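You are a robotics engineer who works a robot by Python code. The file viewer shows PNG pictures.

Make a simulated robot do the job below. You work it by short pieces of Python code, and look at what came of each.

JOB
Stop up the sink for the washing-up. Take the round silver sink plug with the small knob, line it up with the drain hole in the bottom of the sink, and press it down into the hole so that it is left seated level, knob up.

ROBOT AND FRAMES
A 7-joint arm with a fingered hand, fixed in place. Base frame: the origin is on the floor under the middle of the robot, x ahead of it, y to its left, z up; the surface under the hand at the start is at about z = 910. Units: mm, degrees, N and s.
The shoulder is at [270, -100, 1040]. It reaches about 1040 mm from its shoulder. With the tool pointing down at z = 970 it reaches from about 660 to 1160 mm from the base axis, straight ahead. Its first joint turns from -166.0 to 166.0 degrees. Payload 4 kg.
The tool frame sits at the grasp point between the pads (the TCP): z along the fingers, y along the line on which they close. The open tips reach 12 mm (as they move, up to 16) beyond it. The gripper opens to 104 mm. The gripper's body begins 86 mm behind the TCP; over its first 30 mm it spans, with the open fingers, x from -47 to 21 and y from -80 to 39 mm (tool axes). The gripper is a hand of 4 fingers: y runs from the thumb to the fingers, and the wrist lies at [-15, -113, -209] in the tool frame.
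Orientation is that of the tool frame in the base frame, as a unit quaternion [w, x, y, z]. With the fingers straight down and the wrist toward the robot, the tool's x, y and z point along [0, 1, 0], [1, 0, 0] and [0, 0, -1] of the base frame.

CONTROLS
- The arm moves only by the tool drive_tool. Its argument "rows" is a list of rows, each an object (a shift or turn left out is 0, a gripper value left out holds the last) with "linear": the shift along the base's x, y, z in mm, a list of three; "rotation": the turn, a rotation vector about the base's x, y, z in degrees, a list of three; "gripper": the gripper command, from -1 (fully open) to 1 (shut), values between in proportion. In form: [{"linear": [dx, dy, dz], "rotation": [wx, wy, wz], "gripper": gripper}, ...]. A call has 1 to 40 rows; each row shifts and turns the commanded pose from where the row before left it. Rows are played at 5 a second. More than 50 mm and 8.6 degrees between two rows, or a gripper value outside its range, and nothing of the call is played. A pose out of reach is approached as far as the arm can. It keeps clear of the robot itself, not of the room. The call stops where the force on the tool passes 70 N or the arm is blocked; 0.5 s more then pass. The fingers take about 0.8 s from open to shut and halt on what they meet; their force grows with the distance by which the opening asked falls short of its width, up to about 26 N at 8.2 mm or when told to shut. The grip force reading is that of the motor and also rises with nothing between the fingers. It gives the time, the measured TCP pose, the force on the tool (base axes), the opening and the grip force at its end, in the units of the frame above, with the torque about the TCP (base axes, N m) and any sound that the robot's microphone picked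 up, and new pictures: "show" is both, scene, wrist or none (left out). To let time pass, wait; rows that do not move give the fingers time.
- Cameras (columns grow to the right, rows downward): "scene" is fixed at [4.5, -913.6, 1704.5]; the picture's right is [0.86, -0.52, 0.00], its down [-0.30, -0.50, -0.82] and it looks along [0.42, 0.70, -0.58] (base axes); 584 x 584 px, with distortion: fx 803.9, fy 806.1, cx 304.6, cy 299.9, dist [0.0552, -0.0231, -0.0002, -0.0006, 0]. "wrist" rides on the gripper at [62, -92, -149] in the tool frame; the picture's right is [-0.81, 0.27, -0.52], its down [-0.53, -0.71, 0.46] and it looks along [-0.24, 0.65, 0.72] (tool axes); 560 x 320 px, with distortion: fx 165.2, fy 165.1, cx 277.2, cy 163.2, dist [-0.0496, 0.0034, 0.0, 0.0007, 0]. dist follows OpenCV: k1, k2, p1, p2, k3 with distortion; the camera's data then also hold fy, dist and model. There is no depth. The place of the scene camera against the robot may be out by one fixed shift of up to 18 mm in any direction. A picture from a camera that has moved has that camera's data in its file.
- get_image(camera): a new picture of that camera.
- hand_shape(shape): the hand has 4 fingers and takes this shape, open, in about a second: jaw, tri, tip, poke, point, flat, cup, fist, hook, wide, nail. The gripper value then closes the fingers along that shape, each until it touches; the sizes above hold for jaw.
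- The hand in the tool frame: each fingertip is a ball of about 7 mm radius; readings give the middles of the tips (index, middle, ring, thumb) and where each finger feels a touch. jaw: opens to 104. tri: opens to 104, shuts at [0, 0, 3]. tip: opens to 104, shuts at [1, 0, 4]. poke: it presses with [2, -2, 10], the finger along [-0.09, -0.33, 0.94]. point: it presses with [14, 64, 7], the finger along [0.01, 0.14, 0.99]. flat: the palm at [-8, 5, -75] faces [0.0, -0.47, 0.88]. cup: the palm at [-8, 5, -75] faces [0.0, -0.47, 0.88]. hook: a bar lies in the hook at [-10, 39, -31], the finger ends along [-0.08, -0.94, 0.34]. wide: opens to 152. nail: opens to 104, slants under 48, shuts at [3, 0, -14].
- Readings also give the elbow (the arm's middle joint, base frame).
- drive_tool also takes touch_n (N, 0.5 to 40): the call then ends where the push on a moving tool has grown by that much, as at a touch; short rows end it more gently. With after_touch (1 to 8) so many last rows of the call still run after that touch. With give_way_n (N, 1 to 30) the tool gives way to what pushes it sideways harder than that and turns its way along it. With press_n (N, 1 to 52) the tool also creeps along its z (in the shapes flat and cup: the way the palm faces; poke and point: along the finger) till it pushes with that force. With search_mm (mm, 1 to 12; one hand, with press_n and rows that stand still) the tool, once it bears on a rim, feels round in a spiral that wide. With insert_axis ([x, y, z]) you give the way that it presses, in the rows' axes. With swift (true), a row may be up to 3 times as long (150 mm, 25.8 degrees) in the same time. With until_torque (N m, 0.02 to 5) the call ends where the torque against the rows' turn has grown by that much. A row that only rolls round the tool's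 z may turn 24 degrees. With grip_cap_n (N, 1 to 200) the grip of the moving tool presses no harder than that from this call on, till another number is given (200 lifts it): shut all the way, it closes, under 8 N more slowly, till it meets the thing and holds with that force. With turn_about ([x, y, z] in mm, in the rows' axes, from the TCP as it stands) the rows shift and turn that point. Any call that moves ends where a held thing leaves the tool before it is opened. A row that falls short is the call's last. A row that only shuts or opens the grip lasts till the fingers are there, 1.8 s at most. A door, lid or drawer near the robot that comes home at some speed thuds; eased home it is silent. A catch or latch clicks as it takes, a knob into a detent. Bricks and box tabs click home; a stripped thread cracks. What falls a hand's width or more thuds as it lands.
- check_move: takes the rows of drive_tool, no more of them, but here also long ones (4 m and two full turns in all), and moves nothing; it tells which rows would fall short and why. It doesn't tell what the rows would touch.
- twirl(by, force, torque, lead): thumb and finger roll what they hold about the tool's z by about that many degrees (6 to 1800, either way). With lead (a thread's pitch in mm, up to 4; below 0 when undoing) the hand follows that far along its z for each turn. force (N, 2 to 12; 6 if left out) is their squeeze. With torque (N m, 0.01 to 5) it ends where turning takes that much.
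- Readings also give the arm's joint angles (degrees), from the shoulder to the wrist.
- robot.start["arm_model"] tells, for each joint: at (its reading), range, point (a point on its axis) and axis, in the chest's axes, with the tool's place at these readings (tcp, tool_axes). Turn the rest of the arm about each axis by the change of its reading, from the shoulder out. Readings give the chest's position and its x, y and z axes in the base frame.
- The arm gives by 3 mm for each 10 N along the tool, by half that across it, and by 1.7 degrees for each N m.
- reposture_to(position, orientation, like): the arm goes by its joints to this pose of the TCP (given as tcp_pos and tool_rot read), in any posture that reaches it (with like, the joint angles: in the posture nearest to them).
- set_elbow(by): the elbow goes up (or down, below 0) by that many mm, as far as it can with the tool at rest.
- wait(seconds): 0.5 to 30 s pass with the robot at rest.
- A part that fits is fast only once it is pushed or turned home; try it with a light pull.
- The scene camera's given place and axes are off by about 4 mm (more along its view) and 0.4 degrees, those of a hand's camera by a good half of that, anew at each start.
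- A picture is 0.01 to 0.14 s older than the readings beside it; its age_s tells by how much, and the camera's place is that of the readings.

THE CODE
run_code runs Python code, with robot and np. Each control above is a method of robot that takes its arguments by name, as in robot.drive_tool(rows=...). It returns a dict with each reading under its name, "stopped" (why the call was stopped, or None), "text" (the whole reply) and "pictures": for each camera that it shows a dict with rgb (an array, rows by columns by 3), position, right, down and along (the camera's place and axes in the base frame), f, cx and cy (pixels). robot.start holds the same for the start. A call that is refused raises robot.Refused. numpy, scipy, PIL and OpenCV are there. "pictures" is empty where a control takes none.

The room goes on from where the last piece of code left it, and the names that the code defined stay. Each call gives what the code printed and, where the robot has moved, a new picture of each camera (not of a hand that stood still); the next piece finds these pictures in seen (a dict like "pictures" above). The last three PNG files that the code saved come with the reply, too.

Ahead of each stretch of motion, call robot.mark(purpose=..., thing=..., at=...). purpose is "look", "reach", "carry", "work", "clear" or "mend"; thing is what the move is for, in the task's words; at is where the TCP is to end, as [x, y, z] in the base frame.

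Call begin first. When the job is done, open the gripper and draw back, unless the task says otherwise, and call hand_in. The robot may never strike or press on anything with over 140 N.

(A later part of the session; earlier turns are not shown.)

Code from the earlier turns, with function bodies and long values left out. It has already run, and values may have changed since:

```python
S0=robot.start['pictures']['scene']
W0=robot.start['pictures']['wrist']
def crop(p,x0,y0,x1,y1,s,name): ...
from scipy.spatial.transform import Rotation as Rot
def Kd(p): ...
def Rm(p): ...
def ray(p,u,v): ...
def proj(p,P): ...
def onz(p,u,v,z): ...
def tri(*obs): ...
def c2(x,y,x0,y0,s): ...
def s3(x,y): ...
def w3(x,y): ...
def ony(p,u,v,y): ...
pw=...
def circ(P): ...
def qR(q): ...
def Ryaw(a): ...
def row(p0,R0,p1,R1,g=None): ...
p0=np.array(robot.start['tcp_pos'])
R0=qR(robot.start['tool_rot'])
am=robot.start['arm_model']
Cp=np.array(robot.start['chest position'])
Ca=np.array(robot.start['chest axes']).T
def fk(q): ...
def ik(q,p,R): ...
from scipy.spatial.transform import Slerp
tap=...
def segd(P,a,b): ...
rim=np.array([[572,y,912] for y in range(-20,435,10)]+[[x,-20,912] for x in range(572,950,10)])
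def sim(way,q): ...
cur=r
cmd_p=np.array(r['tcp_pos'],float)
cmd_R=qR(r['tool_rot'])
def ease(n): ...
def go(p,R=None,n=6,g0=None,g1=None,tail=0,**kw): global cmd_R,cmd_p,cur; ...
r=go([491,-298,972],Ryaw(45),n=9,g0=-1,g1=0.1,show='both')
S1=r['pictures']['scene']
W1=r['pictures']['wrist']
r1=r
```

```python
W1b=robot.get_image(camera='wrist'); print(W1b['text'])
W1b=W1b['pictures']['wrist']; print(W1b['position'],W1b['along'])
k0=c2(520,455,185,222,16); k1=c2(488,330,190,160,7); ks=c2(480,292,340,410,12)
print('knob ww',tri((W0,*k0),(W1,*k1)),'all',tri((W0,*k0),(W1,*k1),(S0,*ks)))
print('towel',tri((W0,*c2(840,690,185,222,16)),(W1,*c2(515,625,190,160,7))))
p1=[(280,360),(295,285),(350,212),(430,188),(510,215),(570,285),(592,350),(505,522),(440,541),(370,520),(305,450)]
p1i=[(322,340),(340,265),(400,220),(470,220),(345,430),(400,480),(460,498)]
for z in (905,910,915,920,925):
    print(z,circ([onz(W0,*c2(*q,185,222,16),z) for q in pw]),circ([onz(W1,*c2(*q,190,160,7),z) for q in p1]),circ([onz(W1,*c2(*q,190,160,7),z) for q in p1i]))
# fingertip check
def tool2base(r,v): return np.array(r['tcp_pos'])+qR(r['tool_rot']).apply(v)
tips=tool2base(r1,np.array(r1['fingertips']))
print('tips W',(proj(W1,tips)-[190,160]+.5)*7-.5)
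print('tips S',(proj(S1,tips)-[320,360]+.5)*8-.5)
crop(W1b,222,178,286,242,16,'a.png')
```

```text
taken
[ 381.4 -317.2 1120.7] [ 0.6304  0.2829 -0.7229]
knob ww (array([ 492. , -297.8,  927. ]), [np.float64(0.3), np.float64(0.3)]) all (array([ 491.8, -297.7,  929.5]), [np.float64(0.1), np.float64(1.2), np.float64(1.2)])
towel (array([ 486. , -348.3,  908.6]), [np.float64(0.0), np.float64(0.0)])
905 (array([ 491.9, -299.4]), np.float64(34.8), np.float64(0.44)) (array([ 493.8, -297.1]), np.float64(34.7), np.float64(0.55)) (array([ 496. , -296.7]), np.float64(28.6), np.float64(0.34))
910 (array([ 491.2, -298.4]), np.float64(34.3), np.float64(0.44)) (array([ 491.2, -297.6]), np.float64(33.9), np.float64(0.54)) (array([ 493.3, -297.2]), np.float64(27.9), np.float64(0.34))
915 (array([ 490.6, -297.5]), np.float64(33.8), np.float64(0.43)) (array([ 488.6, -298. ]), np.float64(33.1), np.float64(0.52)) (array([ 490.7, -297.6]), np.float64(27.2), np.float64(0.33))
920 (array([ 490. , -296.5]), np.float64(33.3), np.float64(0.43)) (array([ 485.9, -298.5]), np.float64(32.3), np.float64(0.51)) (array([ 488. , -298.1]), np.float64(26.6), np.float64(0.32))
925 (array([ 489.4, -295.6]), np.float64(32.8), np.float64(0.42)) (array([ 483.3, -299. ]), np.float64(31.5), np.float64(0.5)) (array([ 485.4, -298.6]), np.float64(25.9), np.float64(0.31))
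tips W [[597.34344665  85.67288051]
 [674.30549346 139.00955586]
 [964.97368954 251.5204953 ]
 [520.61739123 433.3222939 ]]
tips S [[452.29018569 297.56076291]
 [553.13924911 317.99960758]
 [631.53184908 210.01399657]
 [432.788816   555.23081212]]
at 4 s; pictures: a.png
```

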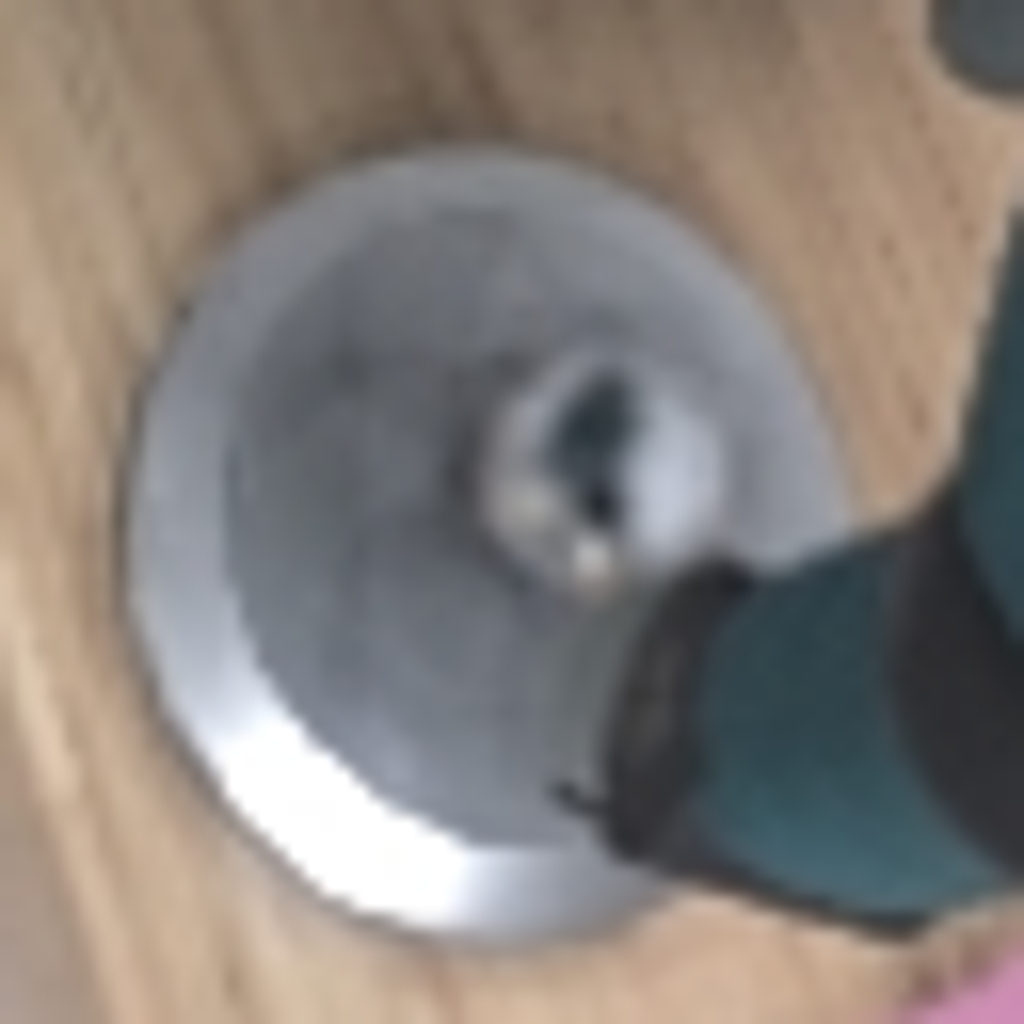

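```python
cmd_p=np.array([489.6,-296.4,971.5])
r=go([490.6,-298.2,930.5],n=5,show='both')
S2=r['pictures']['scene'];W2=r['pictures']['wrist'];r2=r
crop(W2,222,170,322,270,10,'a.png');crop(S2,320,380,440,500,8,'b.png')
```

```text
clock: 5.2
tcp_pos: [489.1, -298.9, 931.7]
tool_rot: [0.002, 0.384, 0.924, 0.001]
ft_force: [-0.2, 0.0, 0.6]
torque: [0.01, 0.02, -0.03]
finger_gap: 46.2
grip_force: 0.0
shape: tri
fingertips: [[7.8, 31.2, 3.9], [-9.5, 30.6, 4.2], [-24.8, -7.1, -55.7], [0.2, -30.7, 2.9]]
joint angles: [2.2, 21.1, -68.6, 141.9, 57.7, 68.6, -159.0]
elbow: [433.3, -142.9, 1431.9]
joints allow a turn about the tool's z of: [10.0, -180.0]
chest position: [270.4, -1.1, 1038.0]
chest axes: [[1.0, 0.0, -0.0015], [0.0, 1.0, 0.0013], [0.0015, -0.0013, 1.0]]
at 5 s; pictures: scene, wrist, a.png, b.png
```

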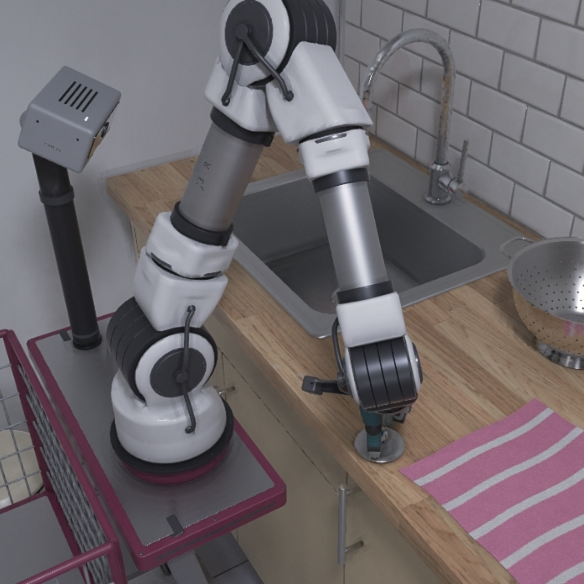

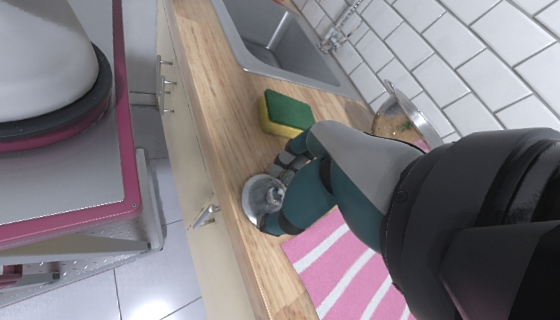

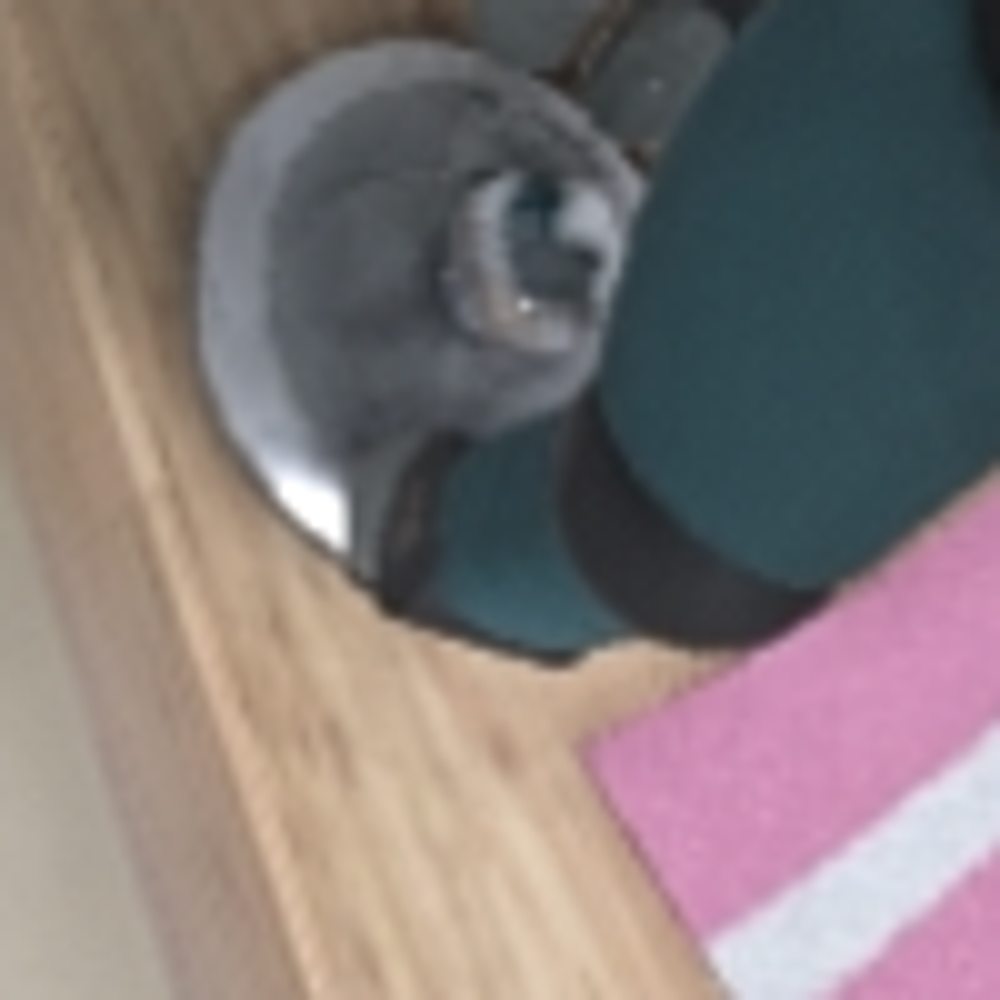

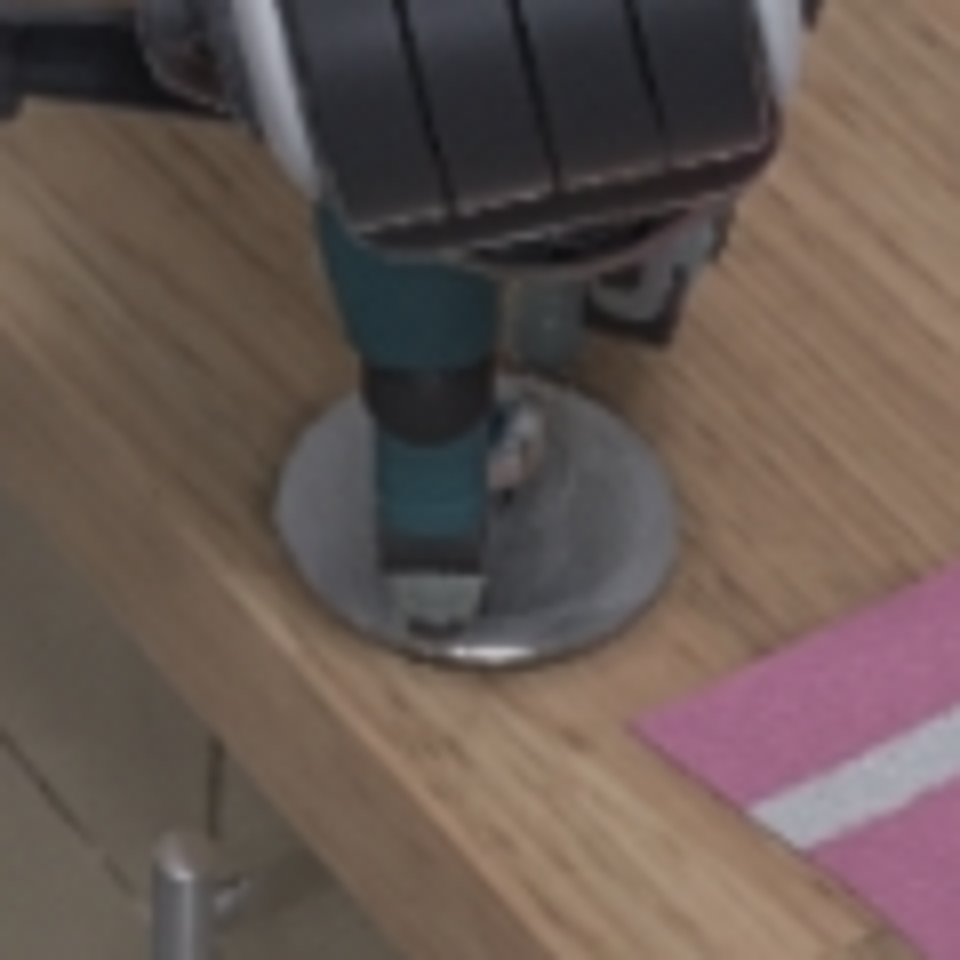

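```python
k2=c2(535,262,222,170,10)
X,e=tri((W0,*k0),(W1,*k1),(W2,*k2));print(X,e)
print(tri((W0,*k0),(W2,*k2)),tri((S0,*ks),(W2,*k2)))
def base2tool(r,P): return qR(r['tool_rot']).inv().apply(np.array(P)-r['tcp_pos'])
print(base2tool(r2,X))
p2=[(200,300),(208,190),(260,95),(340,50),(420,40),(500,60),(570,100),(640,180),(220,390),(275,490),(345,565)]
p2i=[(270,270),(285,170),(340,100),(420,80),(285,380),(335,460)]
for z in (908,910,912,915,918):
    print(z,circ([onz(W2,*c2(*q,222,170,10),z) for q in p2]),circ([onz(W2,*c2(*q,222,170,10),z) for q in p2i]))
ims=[robot.get_image(camera='wrist')['pictures']['wrist']['rgb'].astype(float) for _ in range(4)]
A=dict(W2);A['rgb']=np.clip(np.mean(ims,0)*1.3,0,255).astype(np.uint8)
crop(A,252,176,296,220,22,'a.png')
ims=[S0['rgb']]
A=dict(S0);A['rgb']=np.clip(S0['rgb']*1.5,0,255).astype(np.uint8)
crop(A,362,420,398,456,26,'b.png')
```

```text
[ 492.  -297.8  926.9] [np.float64(0.2), np.float64(0.3), np.float64(0.1)]
(array([ 492.1, -298. ,  926.9]), [np.float64(0.1), np.float64(0.1)]) (array([ 491.7, -298.1,  929.7]), [np.float64(1.3), np.float64(1.3)])
[-1.25211643  2.81515096  4.81322444]
908 (array([ 493.9, -296.9]), np.float64(34.9), np.float64(0.46)) (array([ 497. , -297.2]), np.float64(29.5), np.float64(0.51))
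910 (array([ 492.6, -297.2]), np.float64(34.5), np.float64(0.46)) (array([ 495.6, -297.4]), np.float64(29.2), np.float64(0.5))
912 (array([ 491.2, -297.4]), np.float64(34.1), np.float64(0.45)) (array([ 494.3, -297.7]), np.float64(28.8), np.float64(0.49))
915 (array([ 489.3, -297.8]), np.float64(33.5), np.float64(0.45)) (array([ 492.3, -298.1]), np.float64(28.3), np.float64(0.49))
918 (array([ 487.3, -298.2]), np.float64(32.9), np.float64(0.44)) (array([ 490.2, -298.5]), np.float64(27.8), np.float64(0.48))
at 5 s; pictures: a.png, b.png
```

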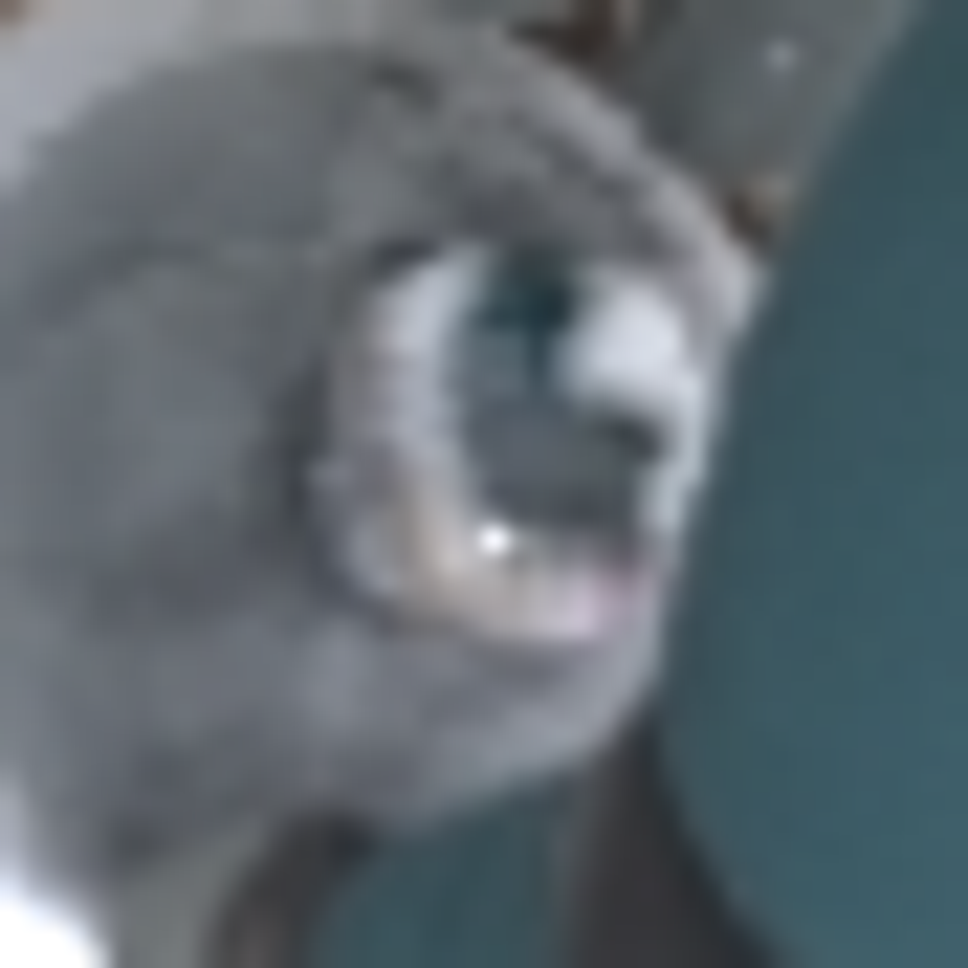

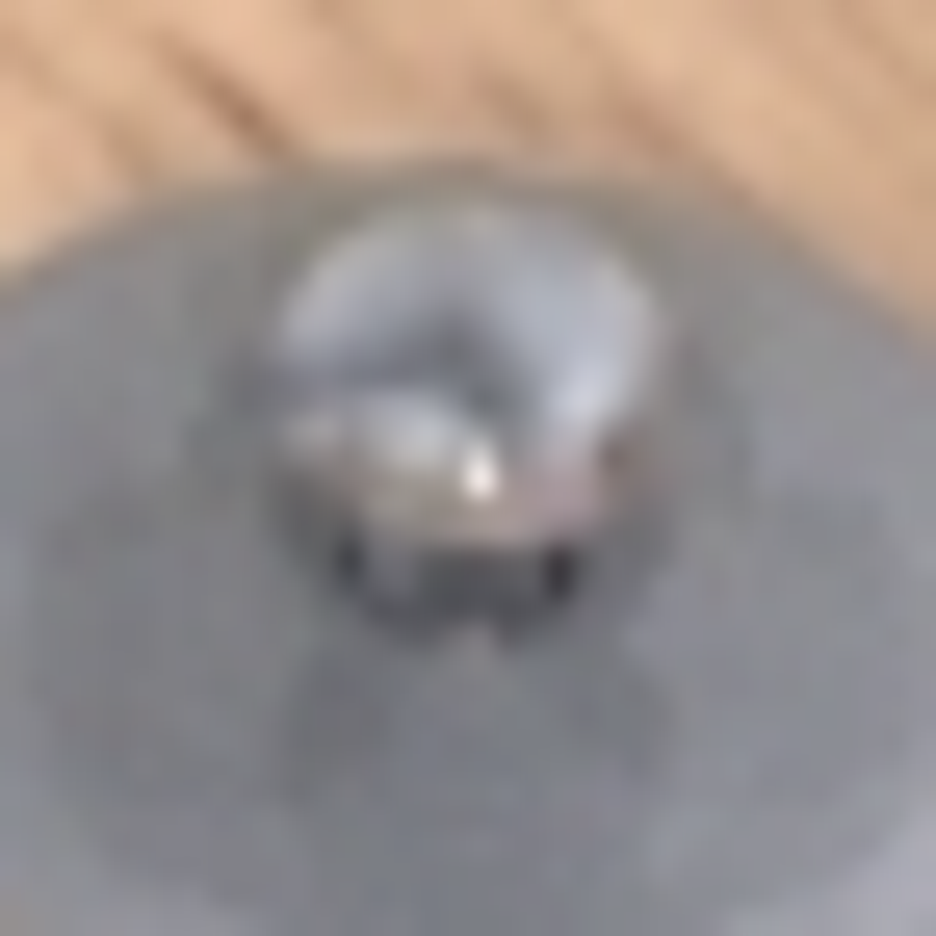

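```python
rows=[{'linear':[1.5,0,-2.2],'gripper':0.35},{'gripper':1},{'gripper':1}]
r=robot.drive_tool(rows=rows,grip_cap_n=14,show='both');print(r['text'])
S3=r['pictures']['scene'];W3=r['pictures']['wrist'];r3=r
crop(W3,222,155,322,255,10,'a.png');crop(S3,320,380,440,500,8,'b.png')
```

```text
clock: 7.5
tcp_pos: [492.2, -298.9, 930.9]
tool_rot: [0.003, 0.384, 0.924, 0.001]
ft_force: [-0.4, -0.6, 0.1]
mean force: [-0.32, -0.19, 0.18]
torque: [0.02, 0.01, -0.02]
finger_gap: 10.9
grip_force: 10.0
shape: tri
fingertips: [[8.8, 10.6, 4.5], [-9.4, 13.5, 4.2], [-24.7, -7.3, -60.2], [0.0, -13.6, 2.8]]
touch: [[5.6, 9.3, 3.1], [-8.6, 7.9, 2.4], -, [1.0, -10.6, 2.9]]
joint angles: [2.4, 21.5, -68.2, 141.9, 58.2, 68.6, -159.2]
elbow: [435.5, -144.1, 1430.3]
joints allow a turn about the tool's z of: [10.0, -180.0]
chest position: [270.4, -1.0, 1038.0]
chest axes: [[1.0, 0.0, -0.0015], [0.0, 1.0, 0.0013], [0.0015, -0.0013, 1.0]]
at 7 s; pictures: scene, wrist, a.png, b.png
```

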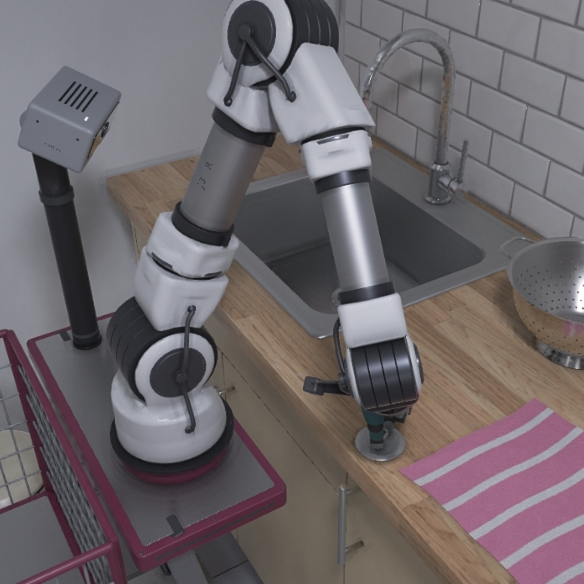

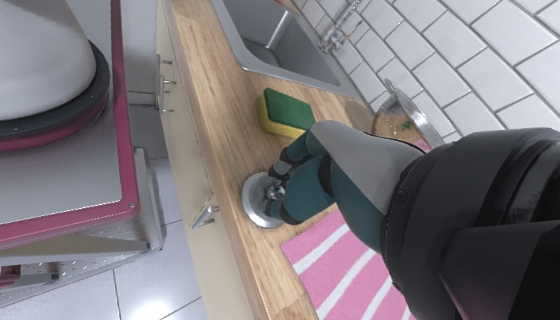

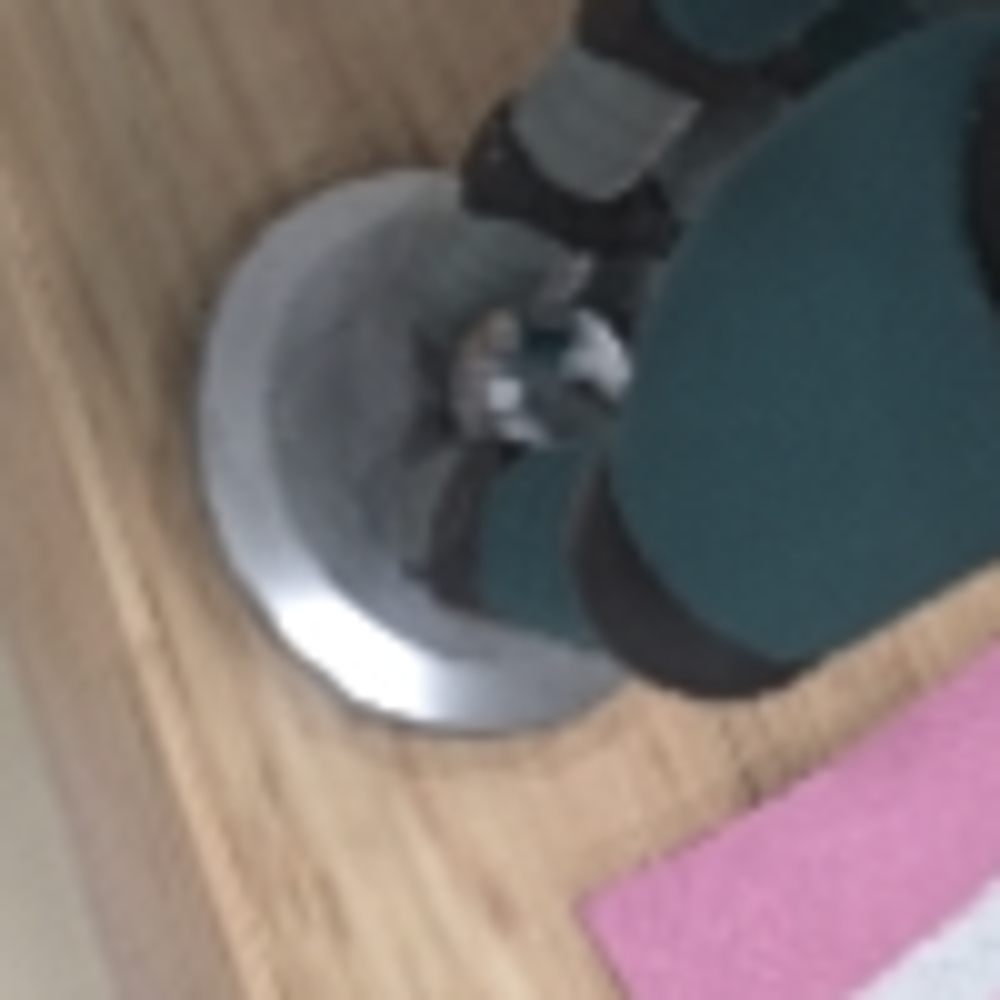

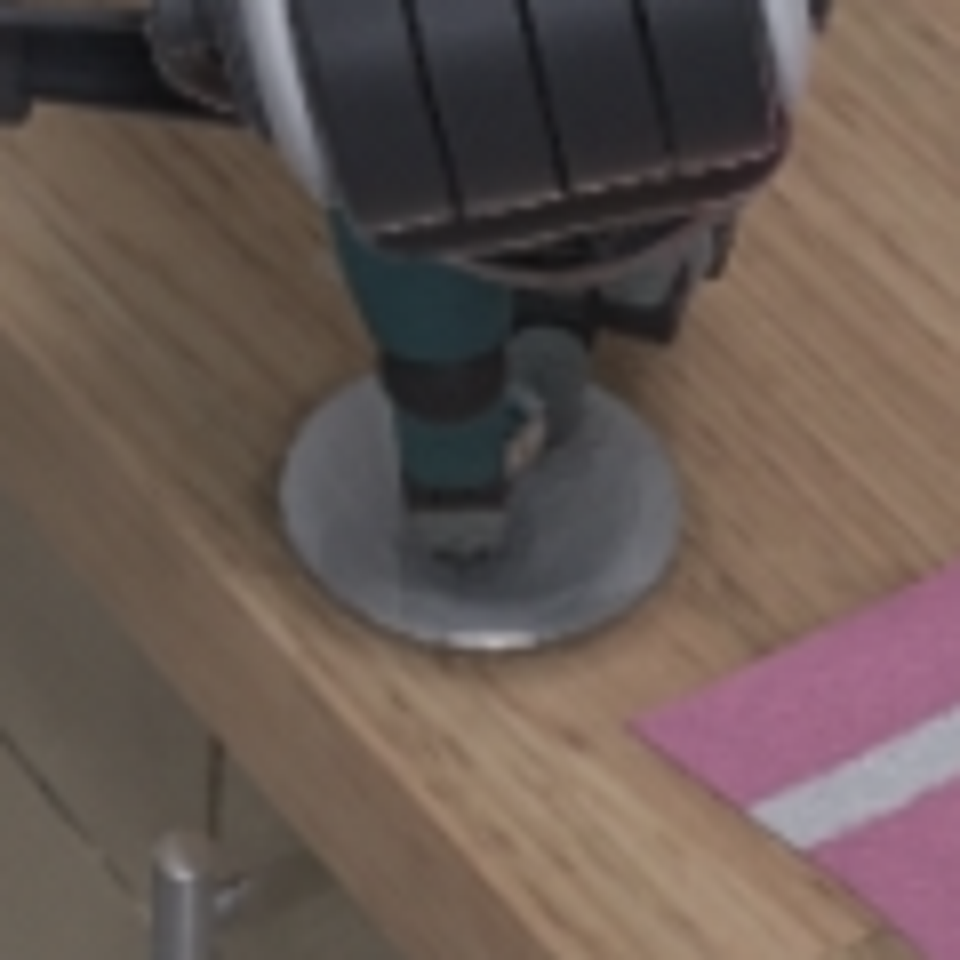

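```python
from scipy.interpolate import CubicSpline
def path_rows(way,step=42,R1=None):
    way=np.array(way,float); d=np.r_[0,np.cumsum(np.linalg.norm(np.diff(way,axis=0),axis=1))]
    from scipy.interpolate import PchipInterpolator
    cs=PchipInterpolator(d,way); t=np.linspace(0,d[-1],600); P=cs(t)
    L=np.r_[0,np.cumsum(np.linalg.norm(np.diff(P,axis=0),axis=1))]
    n=int(np.ceil(L[-1]/step))+3
    w=np.minimum(1,np.minimum((np.arange(n)+1)/3.5,(n-np.arange(n))/3.5)); s=np.r_[0,np.cumsum(w)]/w.sum()*L[-1]
    Q=np.array([np.interp(s,L,P[:,i]) for i in range(3)]).T
    return Q,[{'linear':x.tolist()} for x in np.diff(Q,axis=0)]
pc=np.array(r3['tcp_pos'])
way=[pc,pc+[3,3,35],[545,-235,1005],[640,-90,1010],[715,50,985],[768,155,905],[795,208,830],[800,218,800]]
Q,rows=path_rows(way)
print(Q.round(0), max(np.linalg.norm(x['linear']) for x in rows))
print(robot.check_move(rows=rows)['text'])
q=sim([(p,Ryaw(45)) for p in Q[::2]],r3['joint angles'])
# sponge location
print('sponge',[onz(S0,*s3(*q),940).round(0) for q in [(562,1055),(600,1135),(775,1095),(730,1025)]])
```

```text
[[ 492. -299.  931.]
 [ 493. -299.  942.]
 [ 495. -296.  965.]
 [ 510. -278.  988.]
 [ 534. -249. 1002.]
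 [ 558. -218. 1006.]
 [ 580. -185. 1008.]
 [ 602. -152. 1009.]
 [ 623. -118. 1010.]
 [ 643.  -84. 1010.]
 [ 663.  -49. 1007.]
 [ 681.  -15. 1002.]
 [ 699.   20.  994.]
 [ 717.   54.  984.]
 [ 733.   86.  967.]
 [ 748.  115.  944.]
 [ 762.  142.  918.]
 [ 775.  168.  891.]
 [ 786.  191.  861.]
 [ 795.  207.  832.]
 [ 798.  215.  811.]
 [ 800.  218.  800.]] 39.78233215922777
every row is in reach
fingertips at the last pose, as now bent (base frame): [[801.0, 232.0, 796.0], [814.0, 220.0, 796.0], [812.0, 195.0, 861.0], [790.0, 208.0, 797.0]]
[ 495. -296.  965.] q [  -6.   15.  -73.  140.   53.   68. -150.] elbow [ 392. -126. 1446.] j6 [ 425. -387. 1174.] j7 [ 455. -357. 1118.] tap,rim [563. 291.]
[ 534. -249. 1002.] q [ -25.   -6.  -73.  140.   41.   52. -122.] elbow [ 257. -147. 1462.] j6 [ 464. -340. 1211.] j7 [ 494. -310. 1155.] tap,rim [550. 249.]
[ 580. -185. 1008.] q [ -29.   -8.  -61.  141.   45.   44. -111.] elbow [ 251. -149. 1462.] j6 [ 511. -276. 1217.] j7 [ 540. -246. 1161.] tap,rim [471. 191.]
[ 623. -118. 1010.] q [ -35.   -5.  -53.  140.   51.   38. -104.] elbow [ 275. -135. 1464.] j6 [ 553. -209. 1219.] j7 [ 583. -179. 1163.] tap,rim [394. 139.]
[ 663.  -49. 1007.] q [ -41.    0.  -48.  137.   60.   33. -101.] elbow [ 309. -105. 1463.] j6 [ 593. -140. 1217.] j7 [ 623. -110. 1161.] tap,rim [317. 100.]
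[699.  20. 994.] q [ -45.    8.  -43.  133.   70.   31. -100.] elbow [ 349.  -59. 1455.] j6 [ 630.  -71. 1203.] j7 [ 660.  -41. 1147.] tap,rim [244.  88.]
[733.  86. 967.] q [ -47.   16.  -38.  127.   80.   29. -102.] elbow [ 390.   -7. 1437.] j6 [ 664.   -5. 1176.] j7 [ 694.   25. 1120.] tap,rim [178.  92.]
[762. 142. 918.] q [ -47.   26.  -33.  122.   94.   28. -108.] elbow [ 434.   45. 1404.] j6 [ 692.   51. 1128.] j7 [ 722.   81. 1072.] tap,rim [148. 122.]
[786. 191. 861.] q [ -48.   37.  -30.  116.  105.   28. -114.] elbow [ 473.   94. 1359.] j6 [ 717.  100. 1070.] j7 [ 747.  130. 1014.] tap,rim [141. 162.]
[798. 215. 811.] q [ -48.   44.  -29.  113.  114.   29. -119.] elbow [ 497.  127. 1318.] j6 [ 729.  124. 1020.] j7 [759. 154. 964.] tap,rim [142. 178.]
sponge [array([ 545., -139.,  940.]), array([ 527., -199.,  940.]), array([ 618., -218.,  940.]), array([ 632., -163.,  940.])]
at 7 s; pictures: scene, wrist
```

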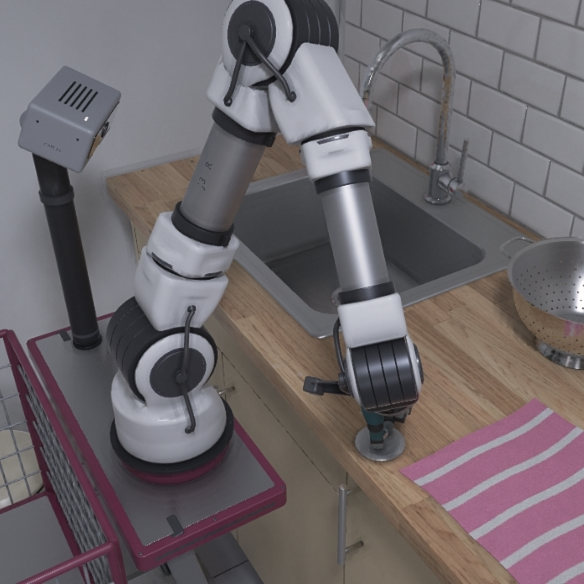

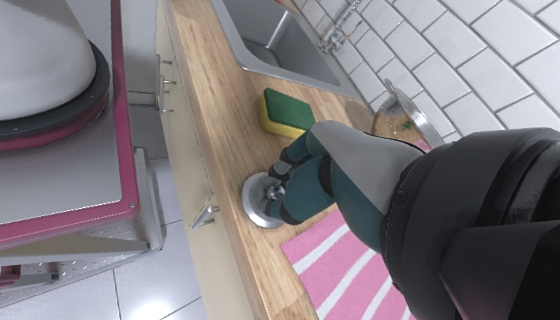

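```python
way=[pc,pc+[3,3,35],[545,-235,1003],[640,-90,1005],[715,35,978],[762,110,912],[786,154,848]]
Q,rows=path_rows(way)
robot.mark(purpose='carry',thing='sink plug',at=[804,223,748])
r=robot.drive_tool(rows=rows,show='both');print(r['text'])
S4=r['pictures']['scene'];W4=r['pictures']['wrist'];r4=r
print(proj(W4,[[804,223,728]]),proj(S4,[r['tcp_pos']]))
crop(W4,190,120,320,250,8,'a.png');crop(S4,290,200,420,330,8,'b.png')
```

```text
clock: 12.4
tcp_pos: [787.0, 154.3, 845.8]
tool_rot: [0.003, 0.384, 0.924, 0.001]
ft_force: [-1.2, 0.9, -0.4]
torque: [-0.02, -0.01, 0.0]
finger_gap: 10.5
grip_force: 13.8
shape: tri
fingertips: [[8.8, 9.1, 2.3], [-9.0, 11.0, 4.3], [-24.8, -4.1, -66.6], [1.0, -13.7, 3.5]]
touch: [[6.2, 8.9, 4.0], [-8.7, 9.0, 3.9], -, [1.0, -11.3, 3.2]]
joint angles: [-44.5, 36.8, -30.1, 119.7, 109.8, 30.9, -122.1]
elbow: [486.5, 83.7, 1360.7]
joints allow a turn about the tool's z of: [70.0, -200.0]
chest position: [270.8, -1.4, 1039.3]
chest axes: [[1.0, 0.0001, -0.0018], [-0.0001, 1.0, 0.0001], [0.0018, -0.0001, 1.0]]
[[235.62676836 178.60971914]] [[365.8964747  267.31020693]]
at 12 s; pictures: scene, wrist, a.png, b.png
```

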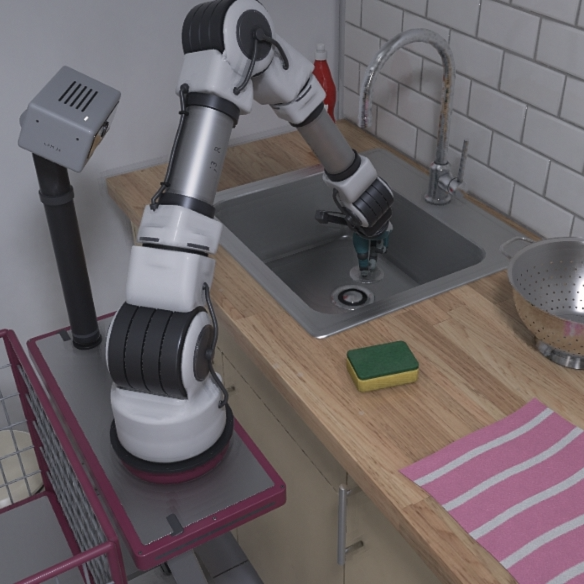

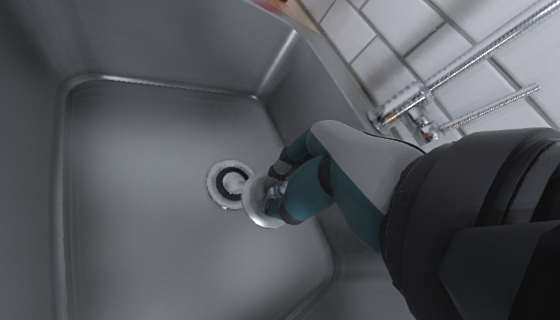

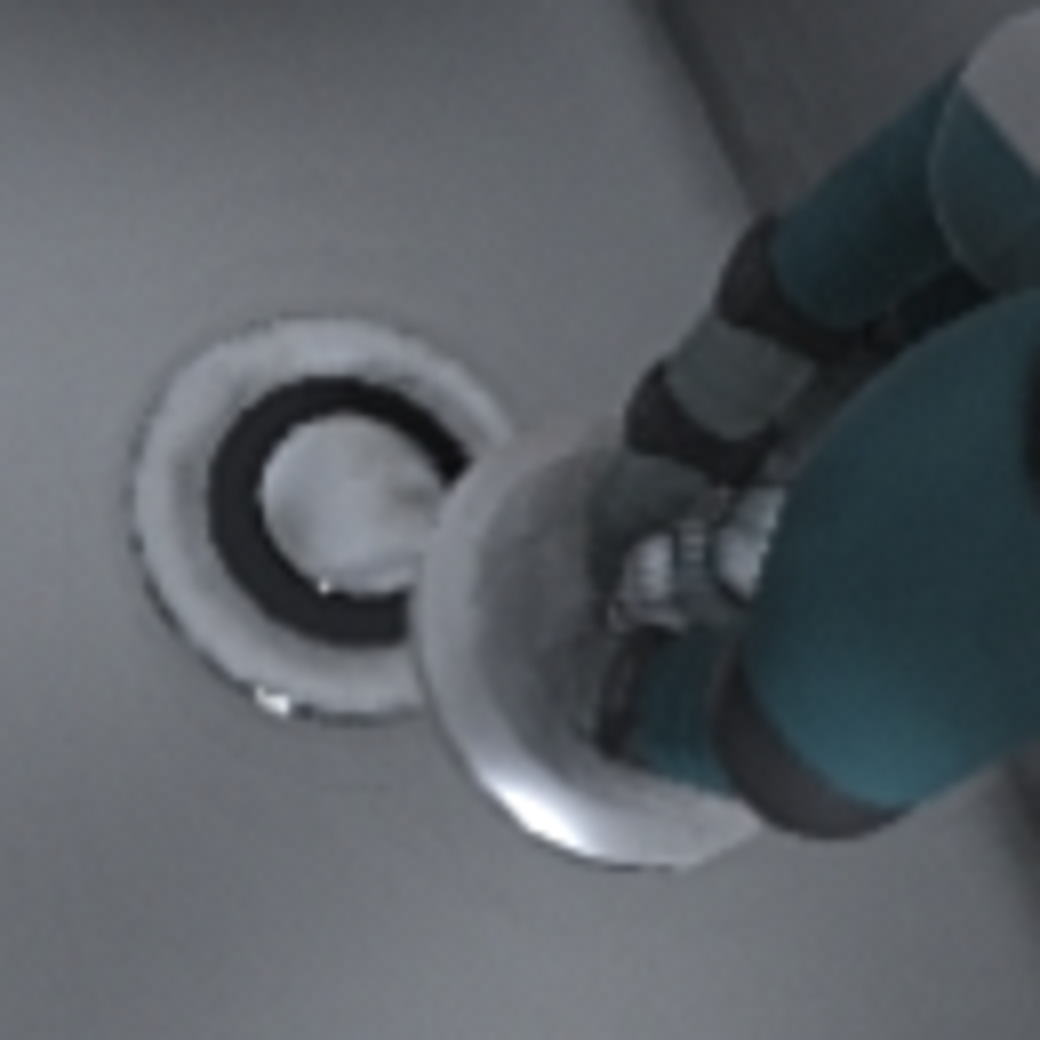

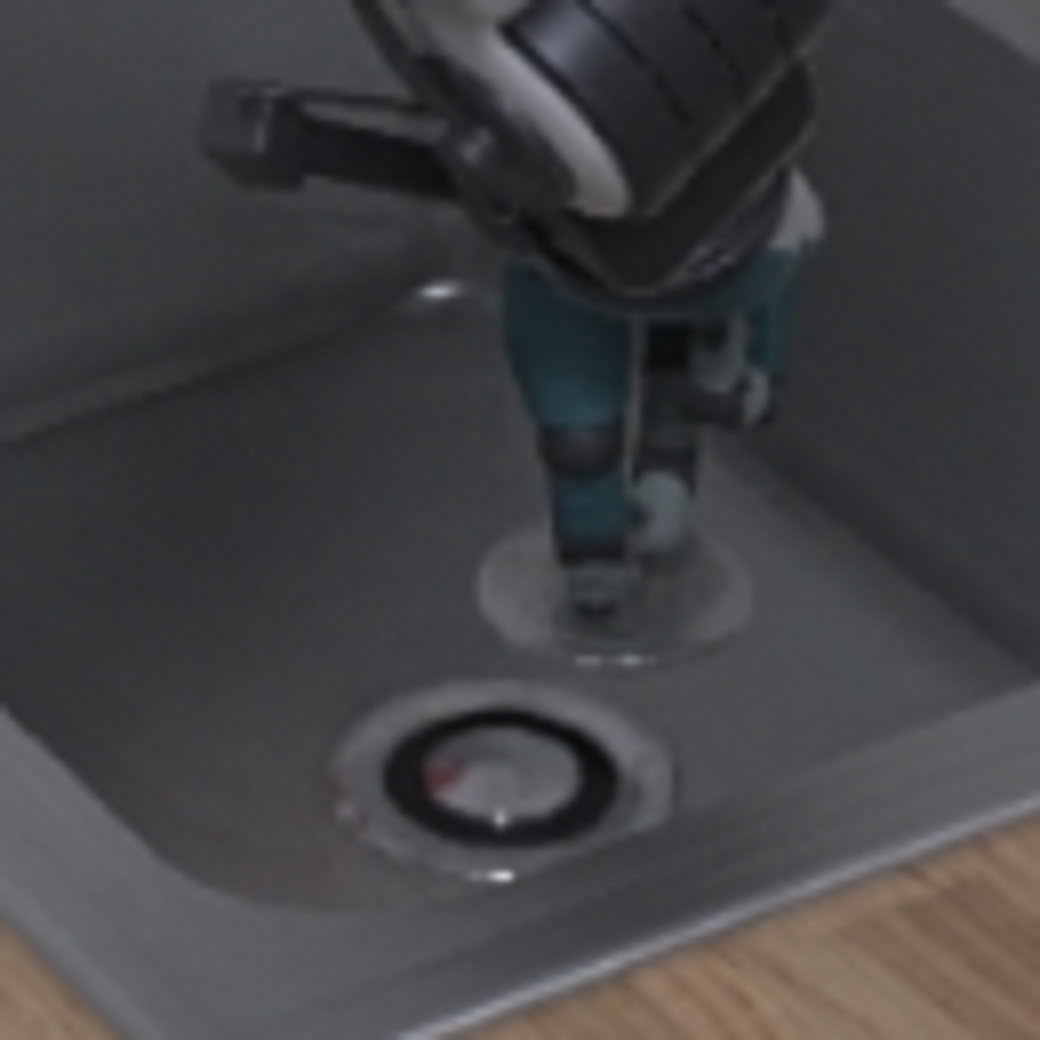

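```python
from scipy.ndimage import map_coordinates, gaussian_filter
from scipy.optimize import least_squares
def avg(cam,n=8):
    ps=[robot.get_image(camera=cam)['pictures'][cam] for _ in range(n)]
    A=dict(ps[-1]);A['f32']=np.mean([p['rgb'].astype(float) for p in ps],0);A['rgb']=np.clip(A['f32'],0,255).astype(np.uint8);return A
W4a=avg('wrist');S4a=avg('scene')
print(W4a['position'],W4['position'])
def bright(A,g):
    B=dict(A);B['rgb']=np.clip(A['f32']*g,0,255).astype(np.uint8);return B
crop(bright(W4a,1.5),198,150,298,240,11,'a.png');crop(bright(S4a,2.2),322,250,392,320,15,'b.png')
def gray(A): return (A['f32'] if 'f32' in A else A['rgb'].astype(float)).mean(2)
def ring(c,rad,th,n=(0,0,1)):
    n=np.array(n,float);n/=np.linalg.norm(n);a=np.cross([0,1,0],n);a/=np.linalg.norm(a);b=np.cross(n,a)
    return np.array(c)+np.outer(rad*np.cos(th),a)+np.outer(rad*np.sin(th),b)
def edges(A,c,rad,th,sign,win=2.5,n=(0,0,1)):
    G=gray(A);uv=proj(A,ring(c,rad,th,n));uv2=proj(A,ring(c,rad+1,th,n));out=[]
    for p,q in zip(uv,uv2):
        d=(q-p)/np.linalg.norm(q-p);s=np.arange(-win,win+.01,.1)
        f=lambda s: map_coordinates(G,[p[1]+s*d[1],p[0]+s*d[0]],order=3,mode='nearest')
        g=f(s+.5)-f(s-.5);g=g*sign if sign else abs(g);i=g.argmax();out.append([*(p+s[i]*d),g[i]])
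    return np.array(out)
for z in (720,728,735,742):
    print(z,onz(W4a,*c2(345,510,190,120,8),z).round(1),onz(S4a,*c2(501,778,290,200,8),z).round(1),onz(W0,*c2(470,392,80,60,16),z).round(1))
print(tri((W4a,*c2(345,510,190,120,8)),(S4a,*c2(501,778,290,200,8))),tri((W4a,*c2(345,510,190,120,8)),(W0,*c2(470,392,80,60,16))))
```

```text
[676.7 134.  994.6] [676.7 134.  994.6]
720 [799.3 217.9 720. ] [811.5 231.4 720. ] [806.6 229.9 720. ]
728 [795.8 215.5 728. ] [805.  222.1 728. ] [801.2 223.  728. ]
735 [792.6 213.4 735. ] [799.2 214.  735. ] [796.5 216.9 735. ]
742 [789.5 211.2 742. ] [793.5 205.8 742. ] [791.9 210.9 742. ]
(array([794.6, 212. , 736.9]), [np.float64(2.8), np.float64(2.8)]) (array([790.6, 210.9, 742.1]), [np.float64(1.1), np.float64(1.1)])
at 12 s; pictures: a.png, b.png
```

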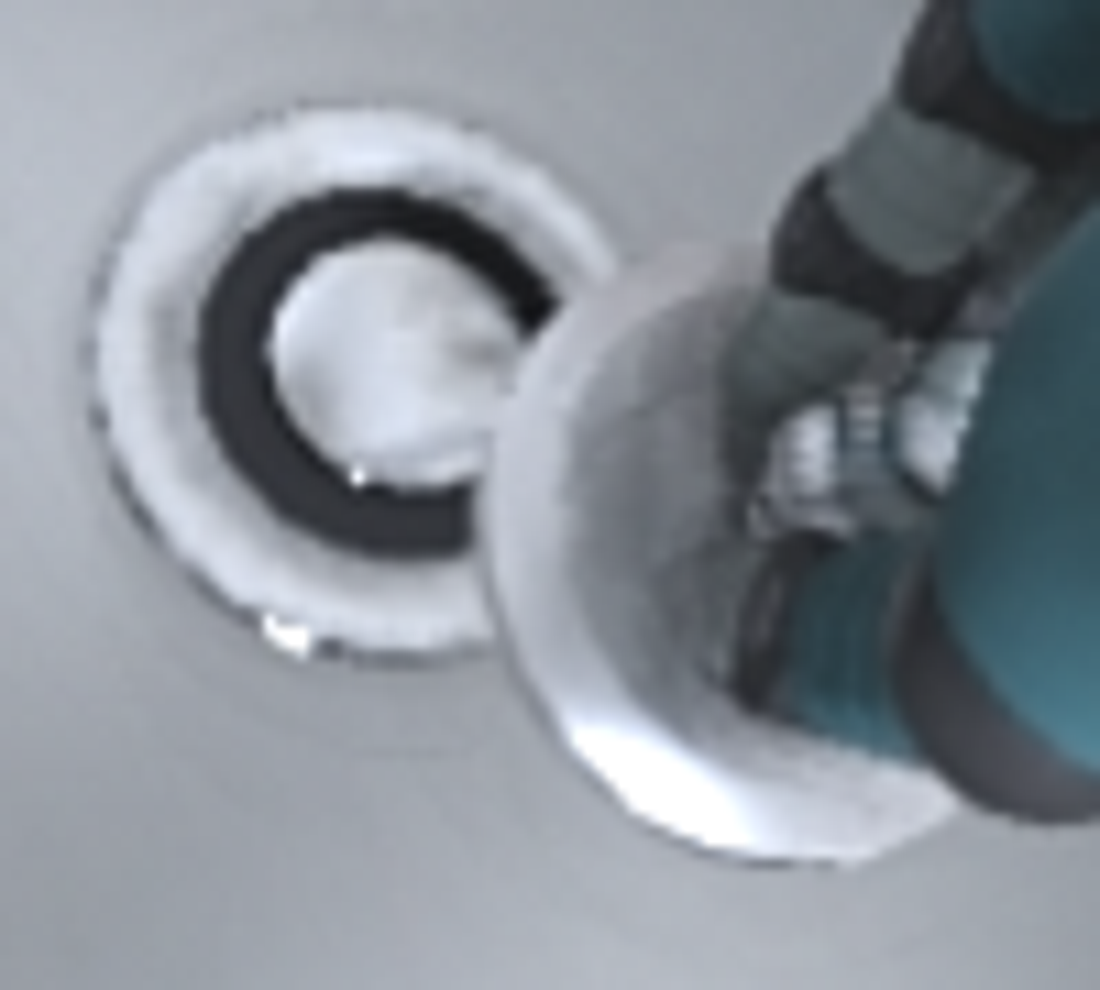

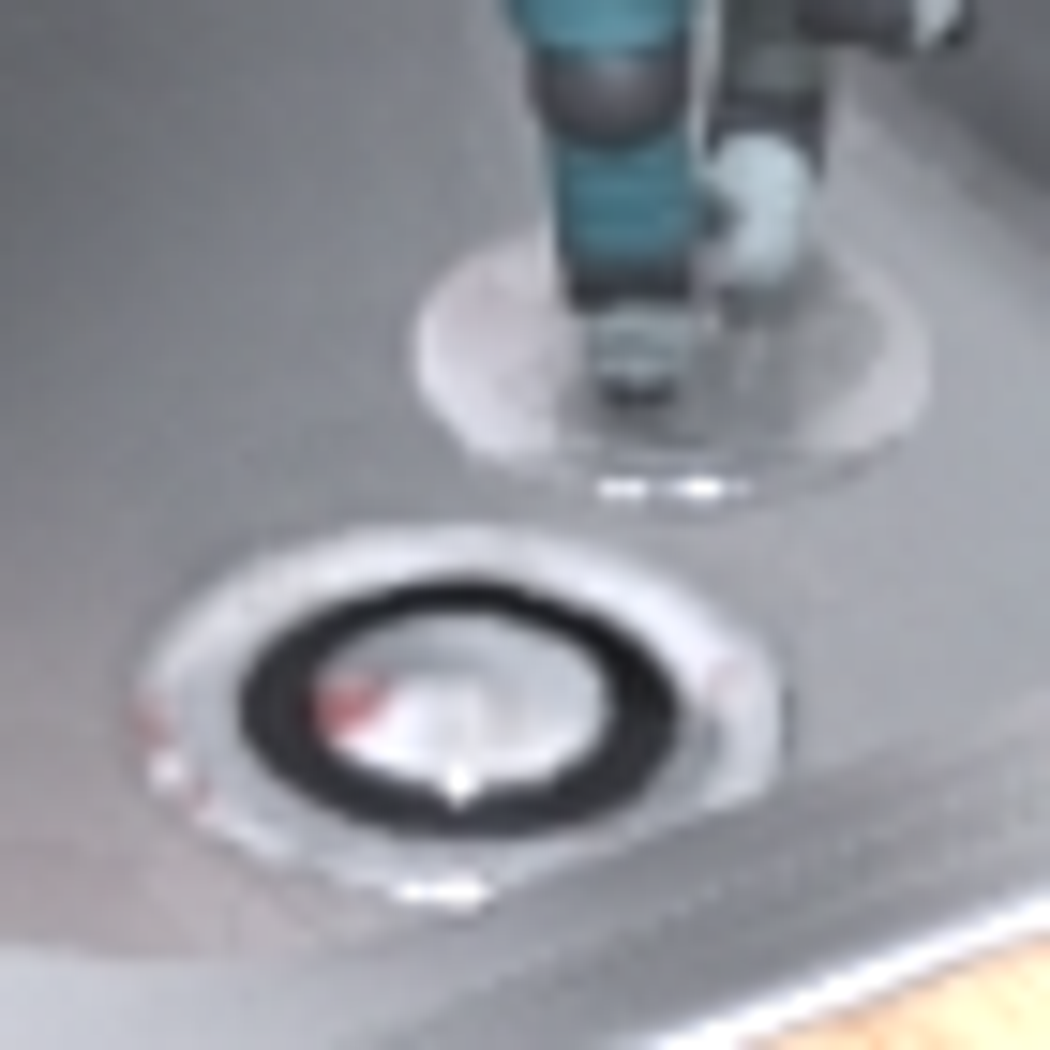

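```python
def fit_on_z(A,E,z): return circ([onz(A,u,v,z) for u,v,g in E])
def fitring(A,c,rad,th,sign,win=2.5,it=3):
    c=np.array(c,float)
    for _ in range(it):
        E=edges(A,c,rad,th,sign,win); xy,rad,sd=fit_on_z(A,E,c[2]); c[:2]=xy; win=max(1.5,win*0.7)
    return E,c,rad,sd
thW=np.radians(np.arange(20,245,5));thA=np.radians(np.arange(0,360,6))
EW,c,rd,sd=fitring(W4a,[792,213,737],30,thW,1);print('W dark outer',c,rd,sd)
ES,c,rd,sd=fitring(S4a,[797.6,211.7,737],30,thA,1);print('S dark outer',c,rd,sd)
E0,c,rd,sd=fitring(W0,[795,215,737],30,thA,1,1.5);print('W0 dark outer',c,rd,sd)
EWi,c,rd,sd=fitring(W4a,[793,213,737],20,thW,-1);print('W inner',c,rd,sd)
ESi,c,rd,sd=fitring(S4a,[798,213,737],20,thA,-1);print('S inner',c,rd,sd)
EWo,c,rd,sd=fitring(W4a,[792,213,737],44,thW,-1);print('W flange',c,rd,sd)
for z in (730,734,738,742,746,750):
    print(z,fit_on_z(W4a,EW,z)[:2],fit_on_z(S4a,ES,z)[:2],fit_on_z(W0,E0,z)[:2])
# plug outline
def cw(x,y): return c2(x,y,198,150,11)
def cs_(x,y): return c2(x,y,322,250,15)
pW=[cw(*q) for q in [(740,240),(680,250),(600,290),(535,345),(495,430),(485,520),(495,610),(530,700),(590,775),(660,830),(750,860),(850,865),(900,842),(950,805)]]
pS=[cs_(*q) for q in [(415,350),(430,295),(480,252),(530,230),(830,245),(890,285),(930,350),(915,420),(850,468),(770,495),(680,502),(570,488),(480,455),(430,405)]]
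def conefit(obs,x0,rad,fix_tilt=False):
    def res(x):
        n=np.array([0,0,1.]) if fix_tilt else np.array([x[3],x[4],1.]); n/=np.linalg.norm(n); out=[]
        for A,pts in obs:
            for u,v in pts:
                o,d=ray(A,u,v);P=o+d*((x[:3]-o)@n)/(d@n);out.append(np.linalg.norm(P-x[:3])-rad)
        return np.array(out)
    s=least_squares(res,x0);return s.x.round(3),np.std(s.fun).round(2)
pc4=np.array(r4['tcp_pos'])
for ft in (True,False):
    x,sd=conefit([(W4a,pW)],[*(pc4-[0,0,17]),0,0],34.2,ft);print('W',x,sd,x[:3]-pc4)
    x,sd=conefit([(S4a,pS)],[*(pc4-[0,0,17]),0,0],34.2,ft);print('S',x,sd,x[:3]-pc4)
for z in (826,828,830,832): print(z,circ([onz(W4a,*q,z) for q in pW]),circ([onz(S4a,*q,z) for q in pS]))
tips=tool2base(r4,np.array(r4['fingertips']))
print('tips S',(proj(S4a,tips)-[322,250]+.5)*15-.5)
print('tips W',(proj(W4a,tips)-[198,150]+.5)*11-.5)
```

```text
W dark outer [793.9 213.2 737. ] 31.0 0.29
S dark outer [797.6 211.5 737. ] 31.0 0.46
W0 dark outer [796.  214.9 737. ] 31.2 0.96
W inner [795.  213.8 737. ] 20.7 0.29
S inner [799.  213.4 737. ] 20.8 0.58
W flange [794.6 213.3 737. ] 45.1 0.62
730 (array([797.1, 215.4]), np.float64(31.8)) (array([803.3, 219.6]), np.float64(31.2)) (array([800.7, 220.9]), np.float64(31.7))
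734 (array([795.3, 214.1]), np.float64(31.3)) (array([800., 215.]), np.float64(31.1)) (array([798. , 217.5]), np.float64(31.4))
738 (array([793.5, 212.9]), np.float64(30.9)) (array([796.8, 210.3]), np.float64(31.0)) (array([795.3, 214. ]), np.float64(31.2))
742 (array([791.6, 211.7]), np.float64(30.4)) (array([793.5, 205.7]), np.float64(30.8)) (array([792.6, 210.6]), np.float64(30.9))
746 (array([789.8, 210.5]), np.float64(29.9)) (array([790.2, 201. ]), np.float64(30.7)) (array([789.9, 207.1]), np.float64(30.7))
750 (array([788. , 209.2]), np.float64(29.4)) (array([786.9, 196.4]), np.float64(30.6)) (array([787.3, 203.6]), np.float64(30.5))
W [787.814 157.143 828.797   0.      0.   ] 0.55 [  0.814   2.843 -17.003]
S [786.197 150.971 834.247   0.      0.   ] 0.36 [ -0.803  -3.329 -11.553]
W [ 7.89263e+02  1.57232e+02  8.27348e+02 -6.70000e-02 -6.40000e-02] 0.26 [  2.263   2.932 -18.452]
S [ 7.92260e+02  1.59267e+02  8.27545e+02 -1.30000e-02 -6.00000e-03] 0.27 [  5.26    4.967 -18.255]
826 (array([789.7, 157.5]), np.float64(34.8), np.float64(0.56)) (array([793.6, 161.1]), np.float64(34.5), np.float64(0.36))
828 (array([788.3, 157.3]), np.float64(34.4), np.float64(0.55)) (array([791.8, 158.6]), np.float64(34.4), np.float64(0.36))
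830 (array([787., 157.]), np.float64(33.9), np.float64(0.54)) (array([790. , 156.2]), np.float64(34.4), np.float64(0.36))
832 (array([785.6, 156.7]), np.float64(33.5), np.float64(0.54)) (array([788.2, 153.7]), np.float64(34.3), np.float64(0.36))
tips S [[ 611.3909838   235.61145625]
 [ 747.24733465  258.17292627]
 [ 873.47430502 -133.07590432]
 [ 637.37907194  344.85009476]]
tips W [[ 812.02861226  404.47623529]
 [ 943.96650677  479.30300263]
 [1563.14724624  439.11999537]
 [ 802.02737759  636.05635619]]
at 12 s; pictures: none, as the robot has not moved
```

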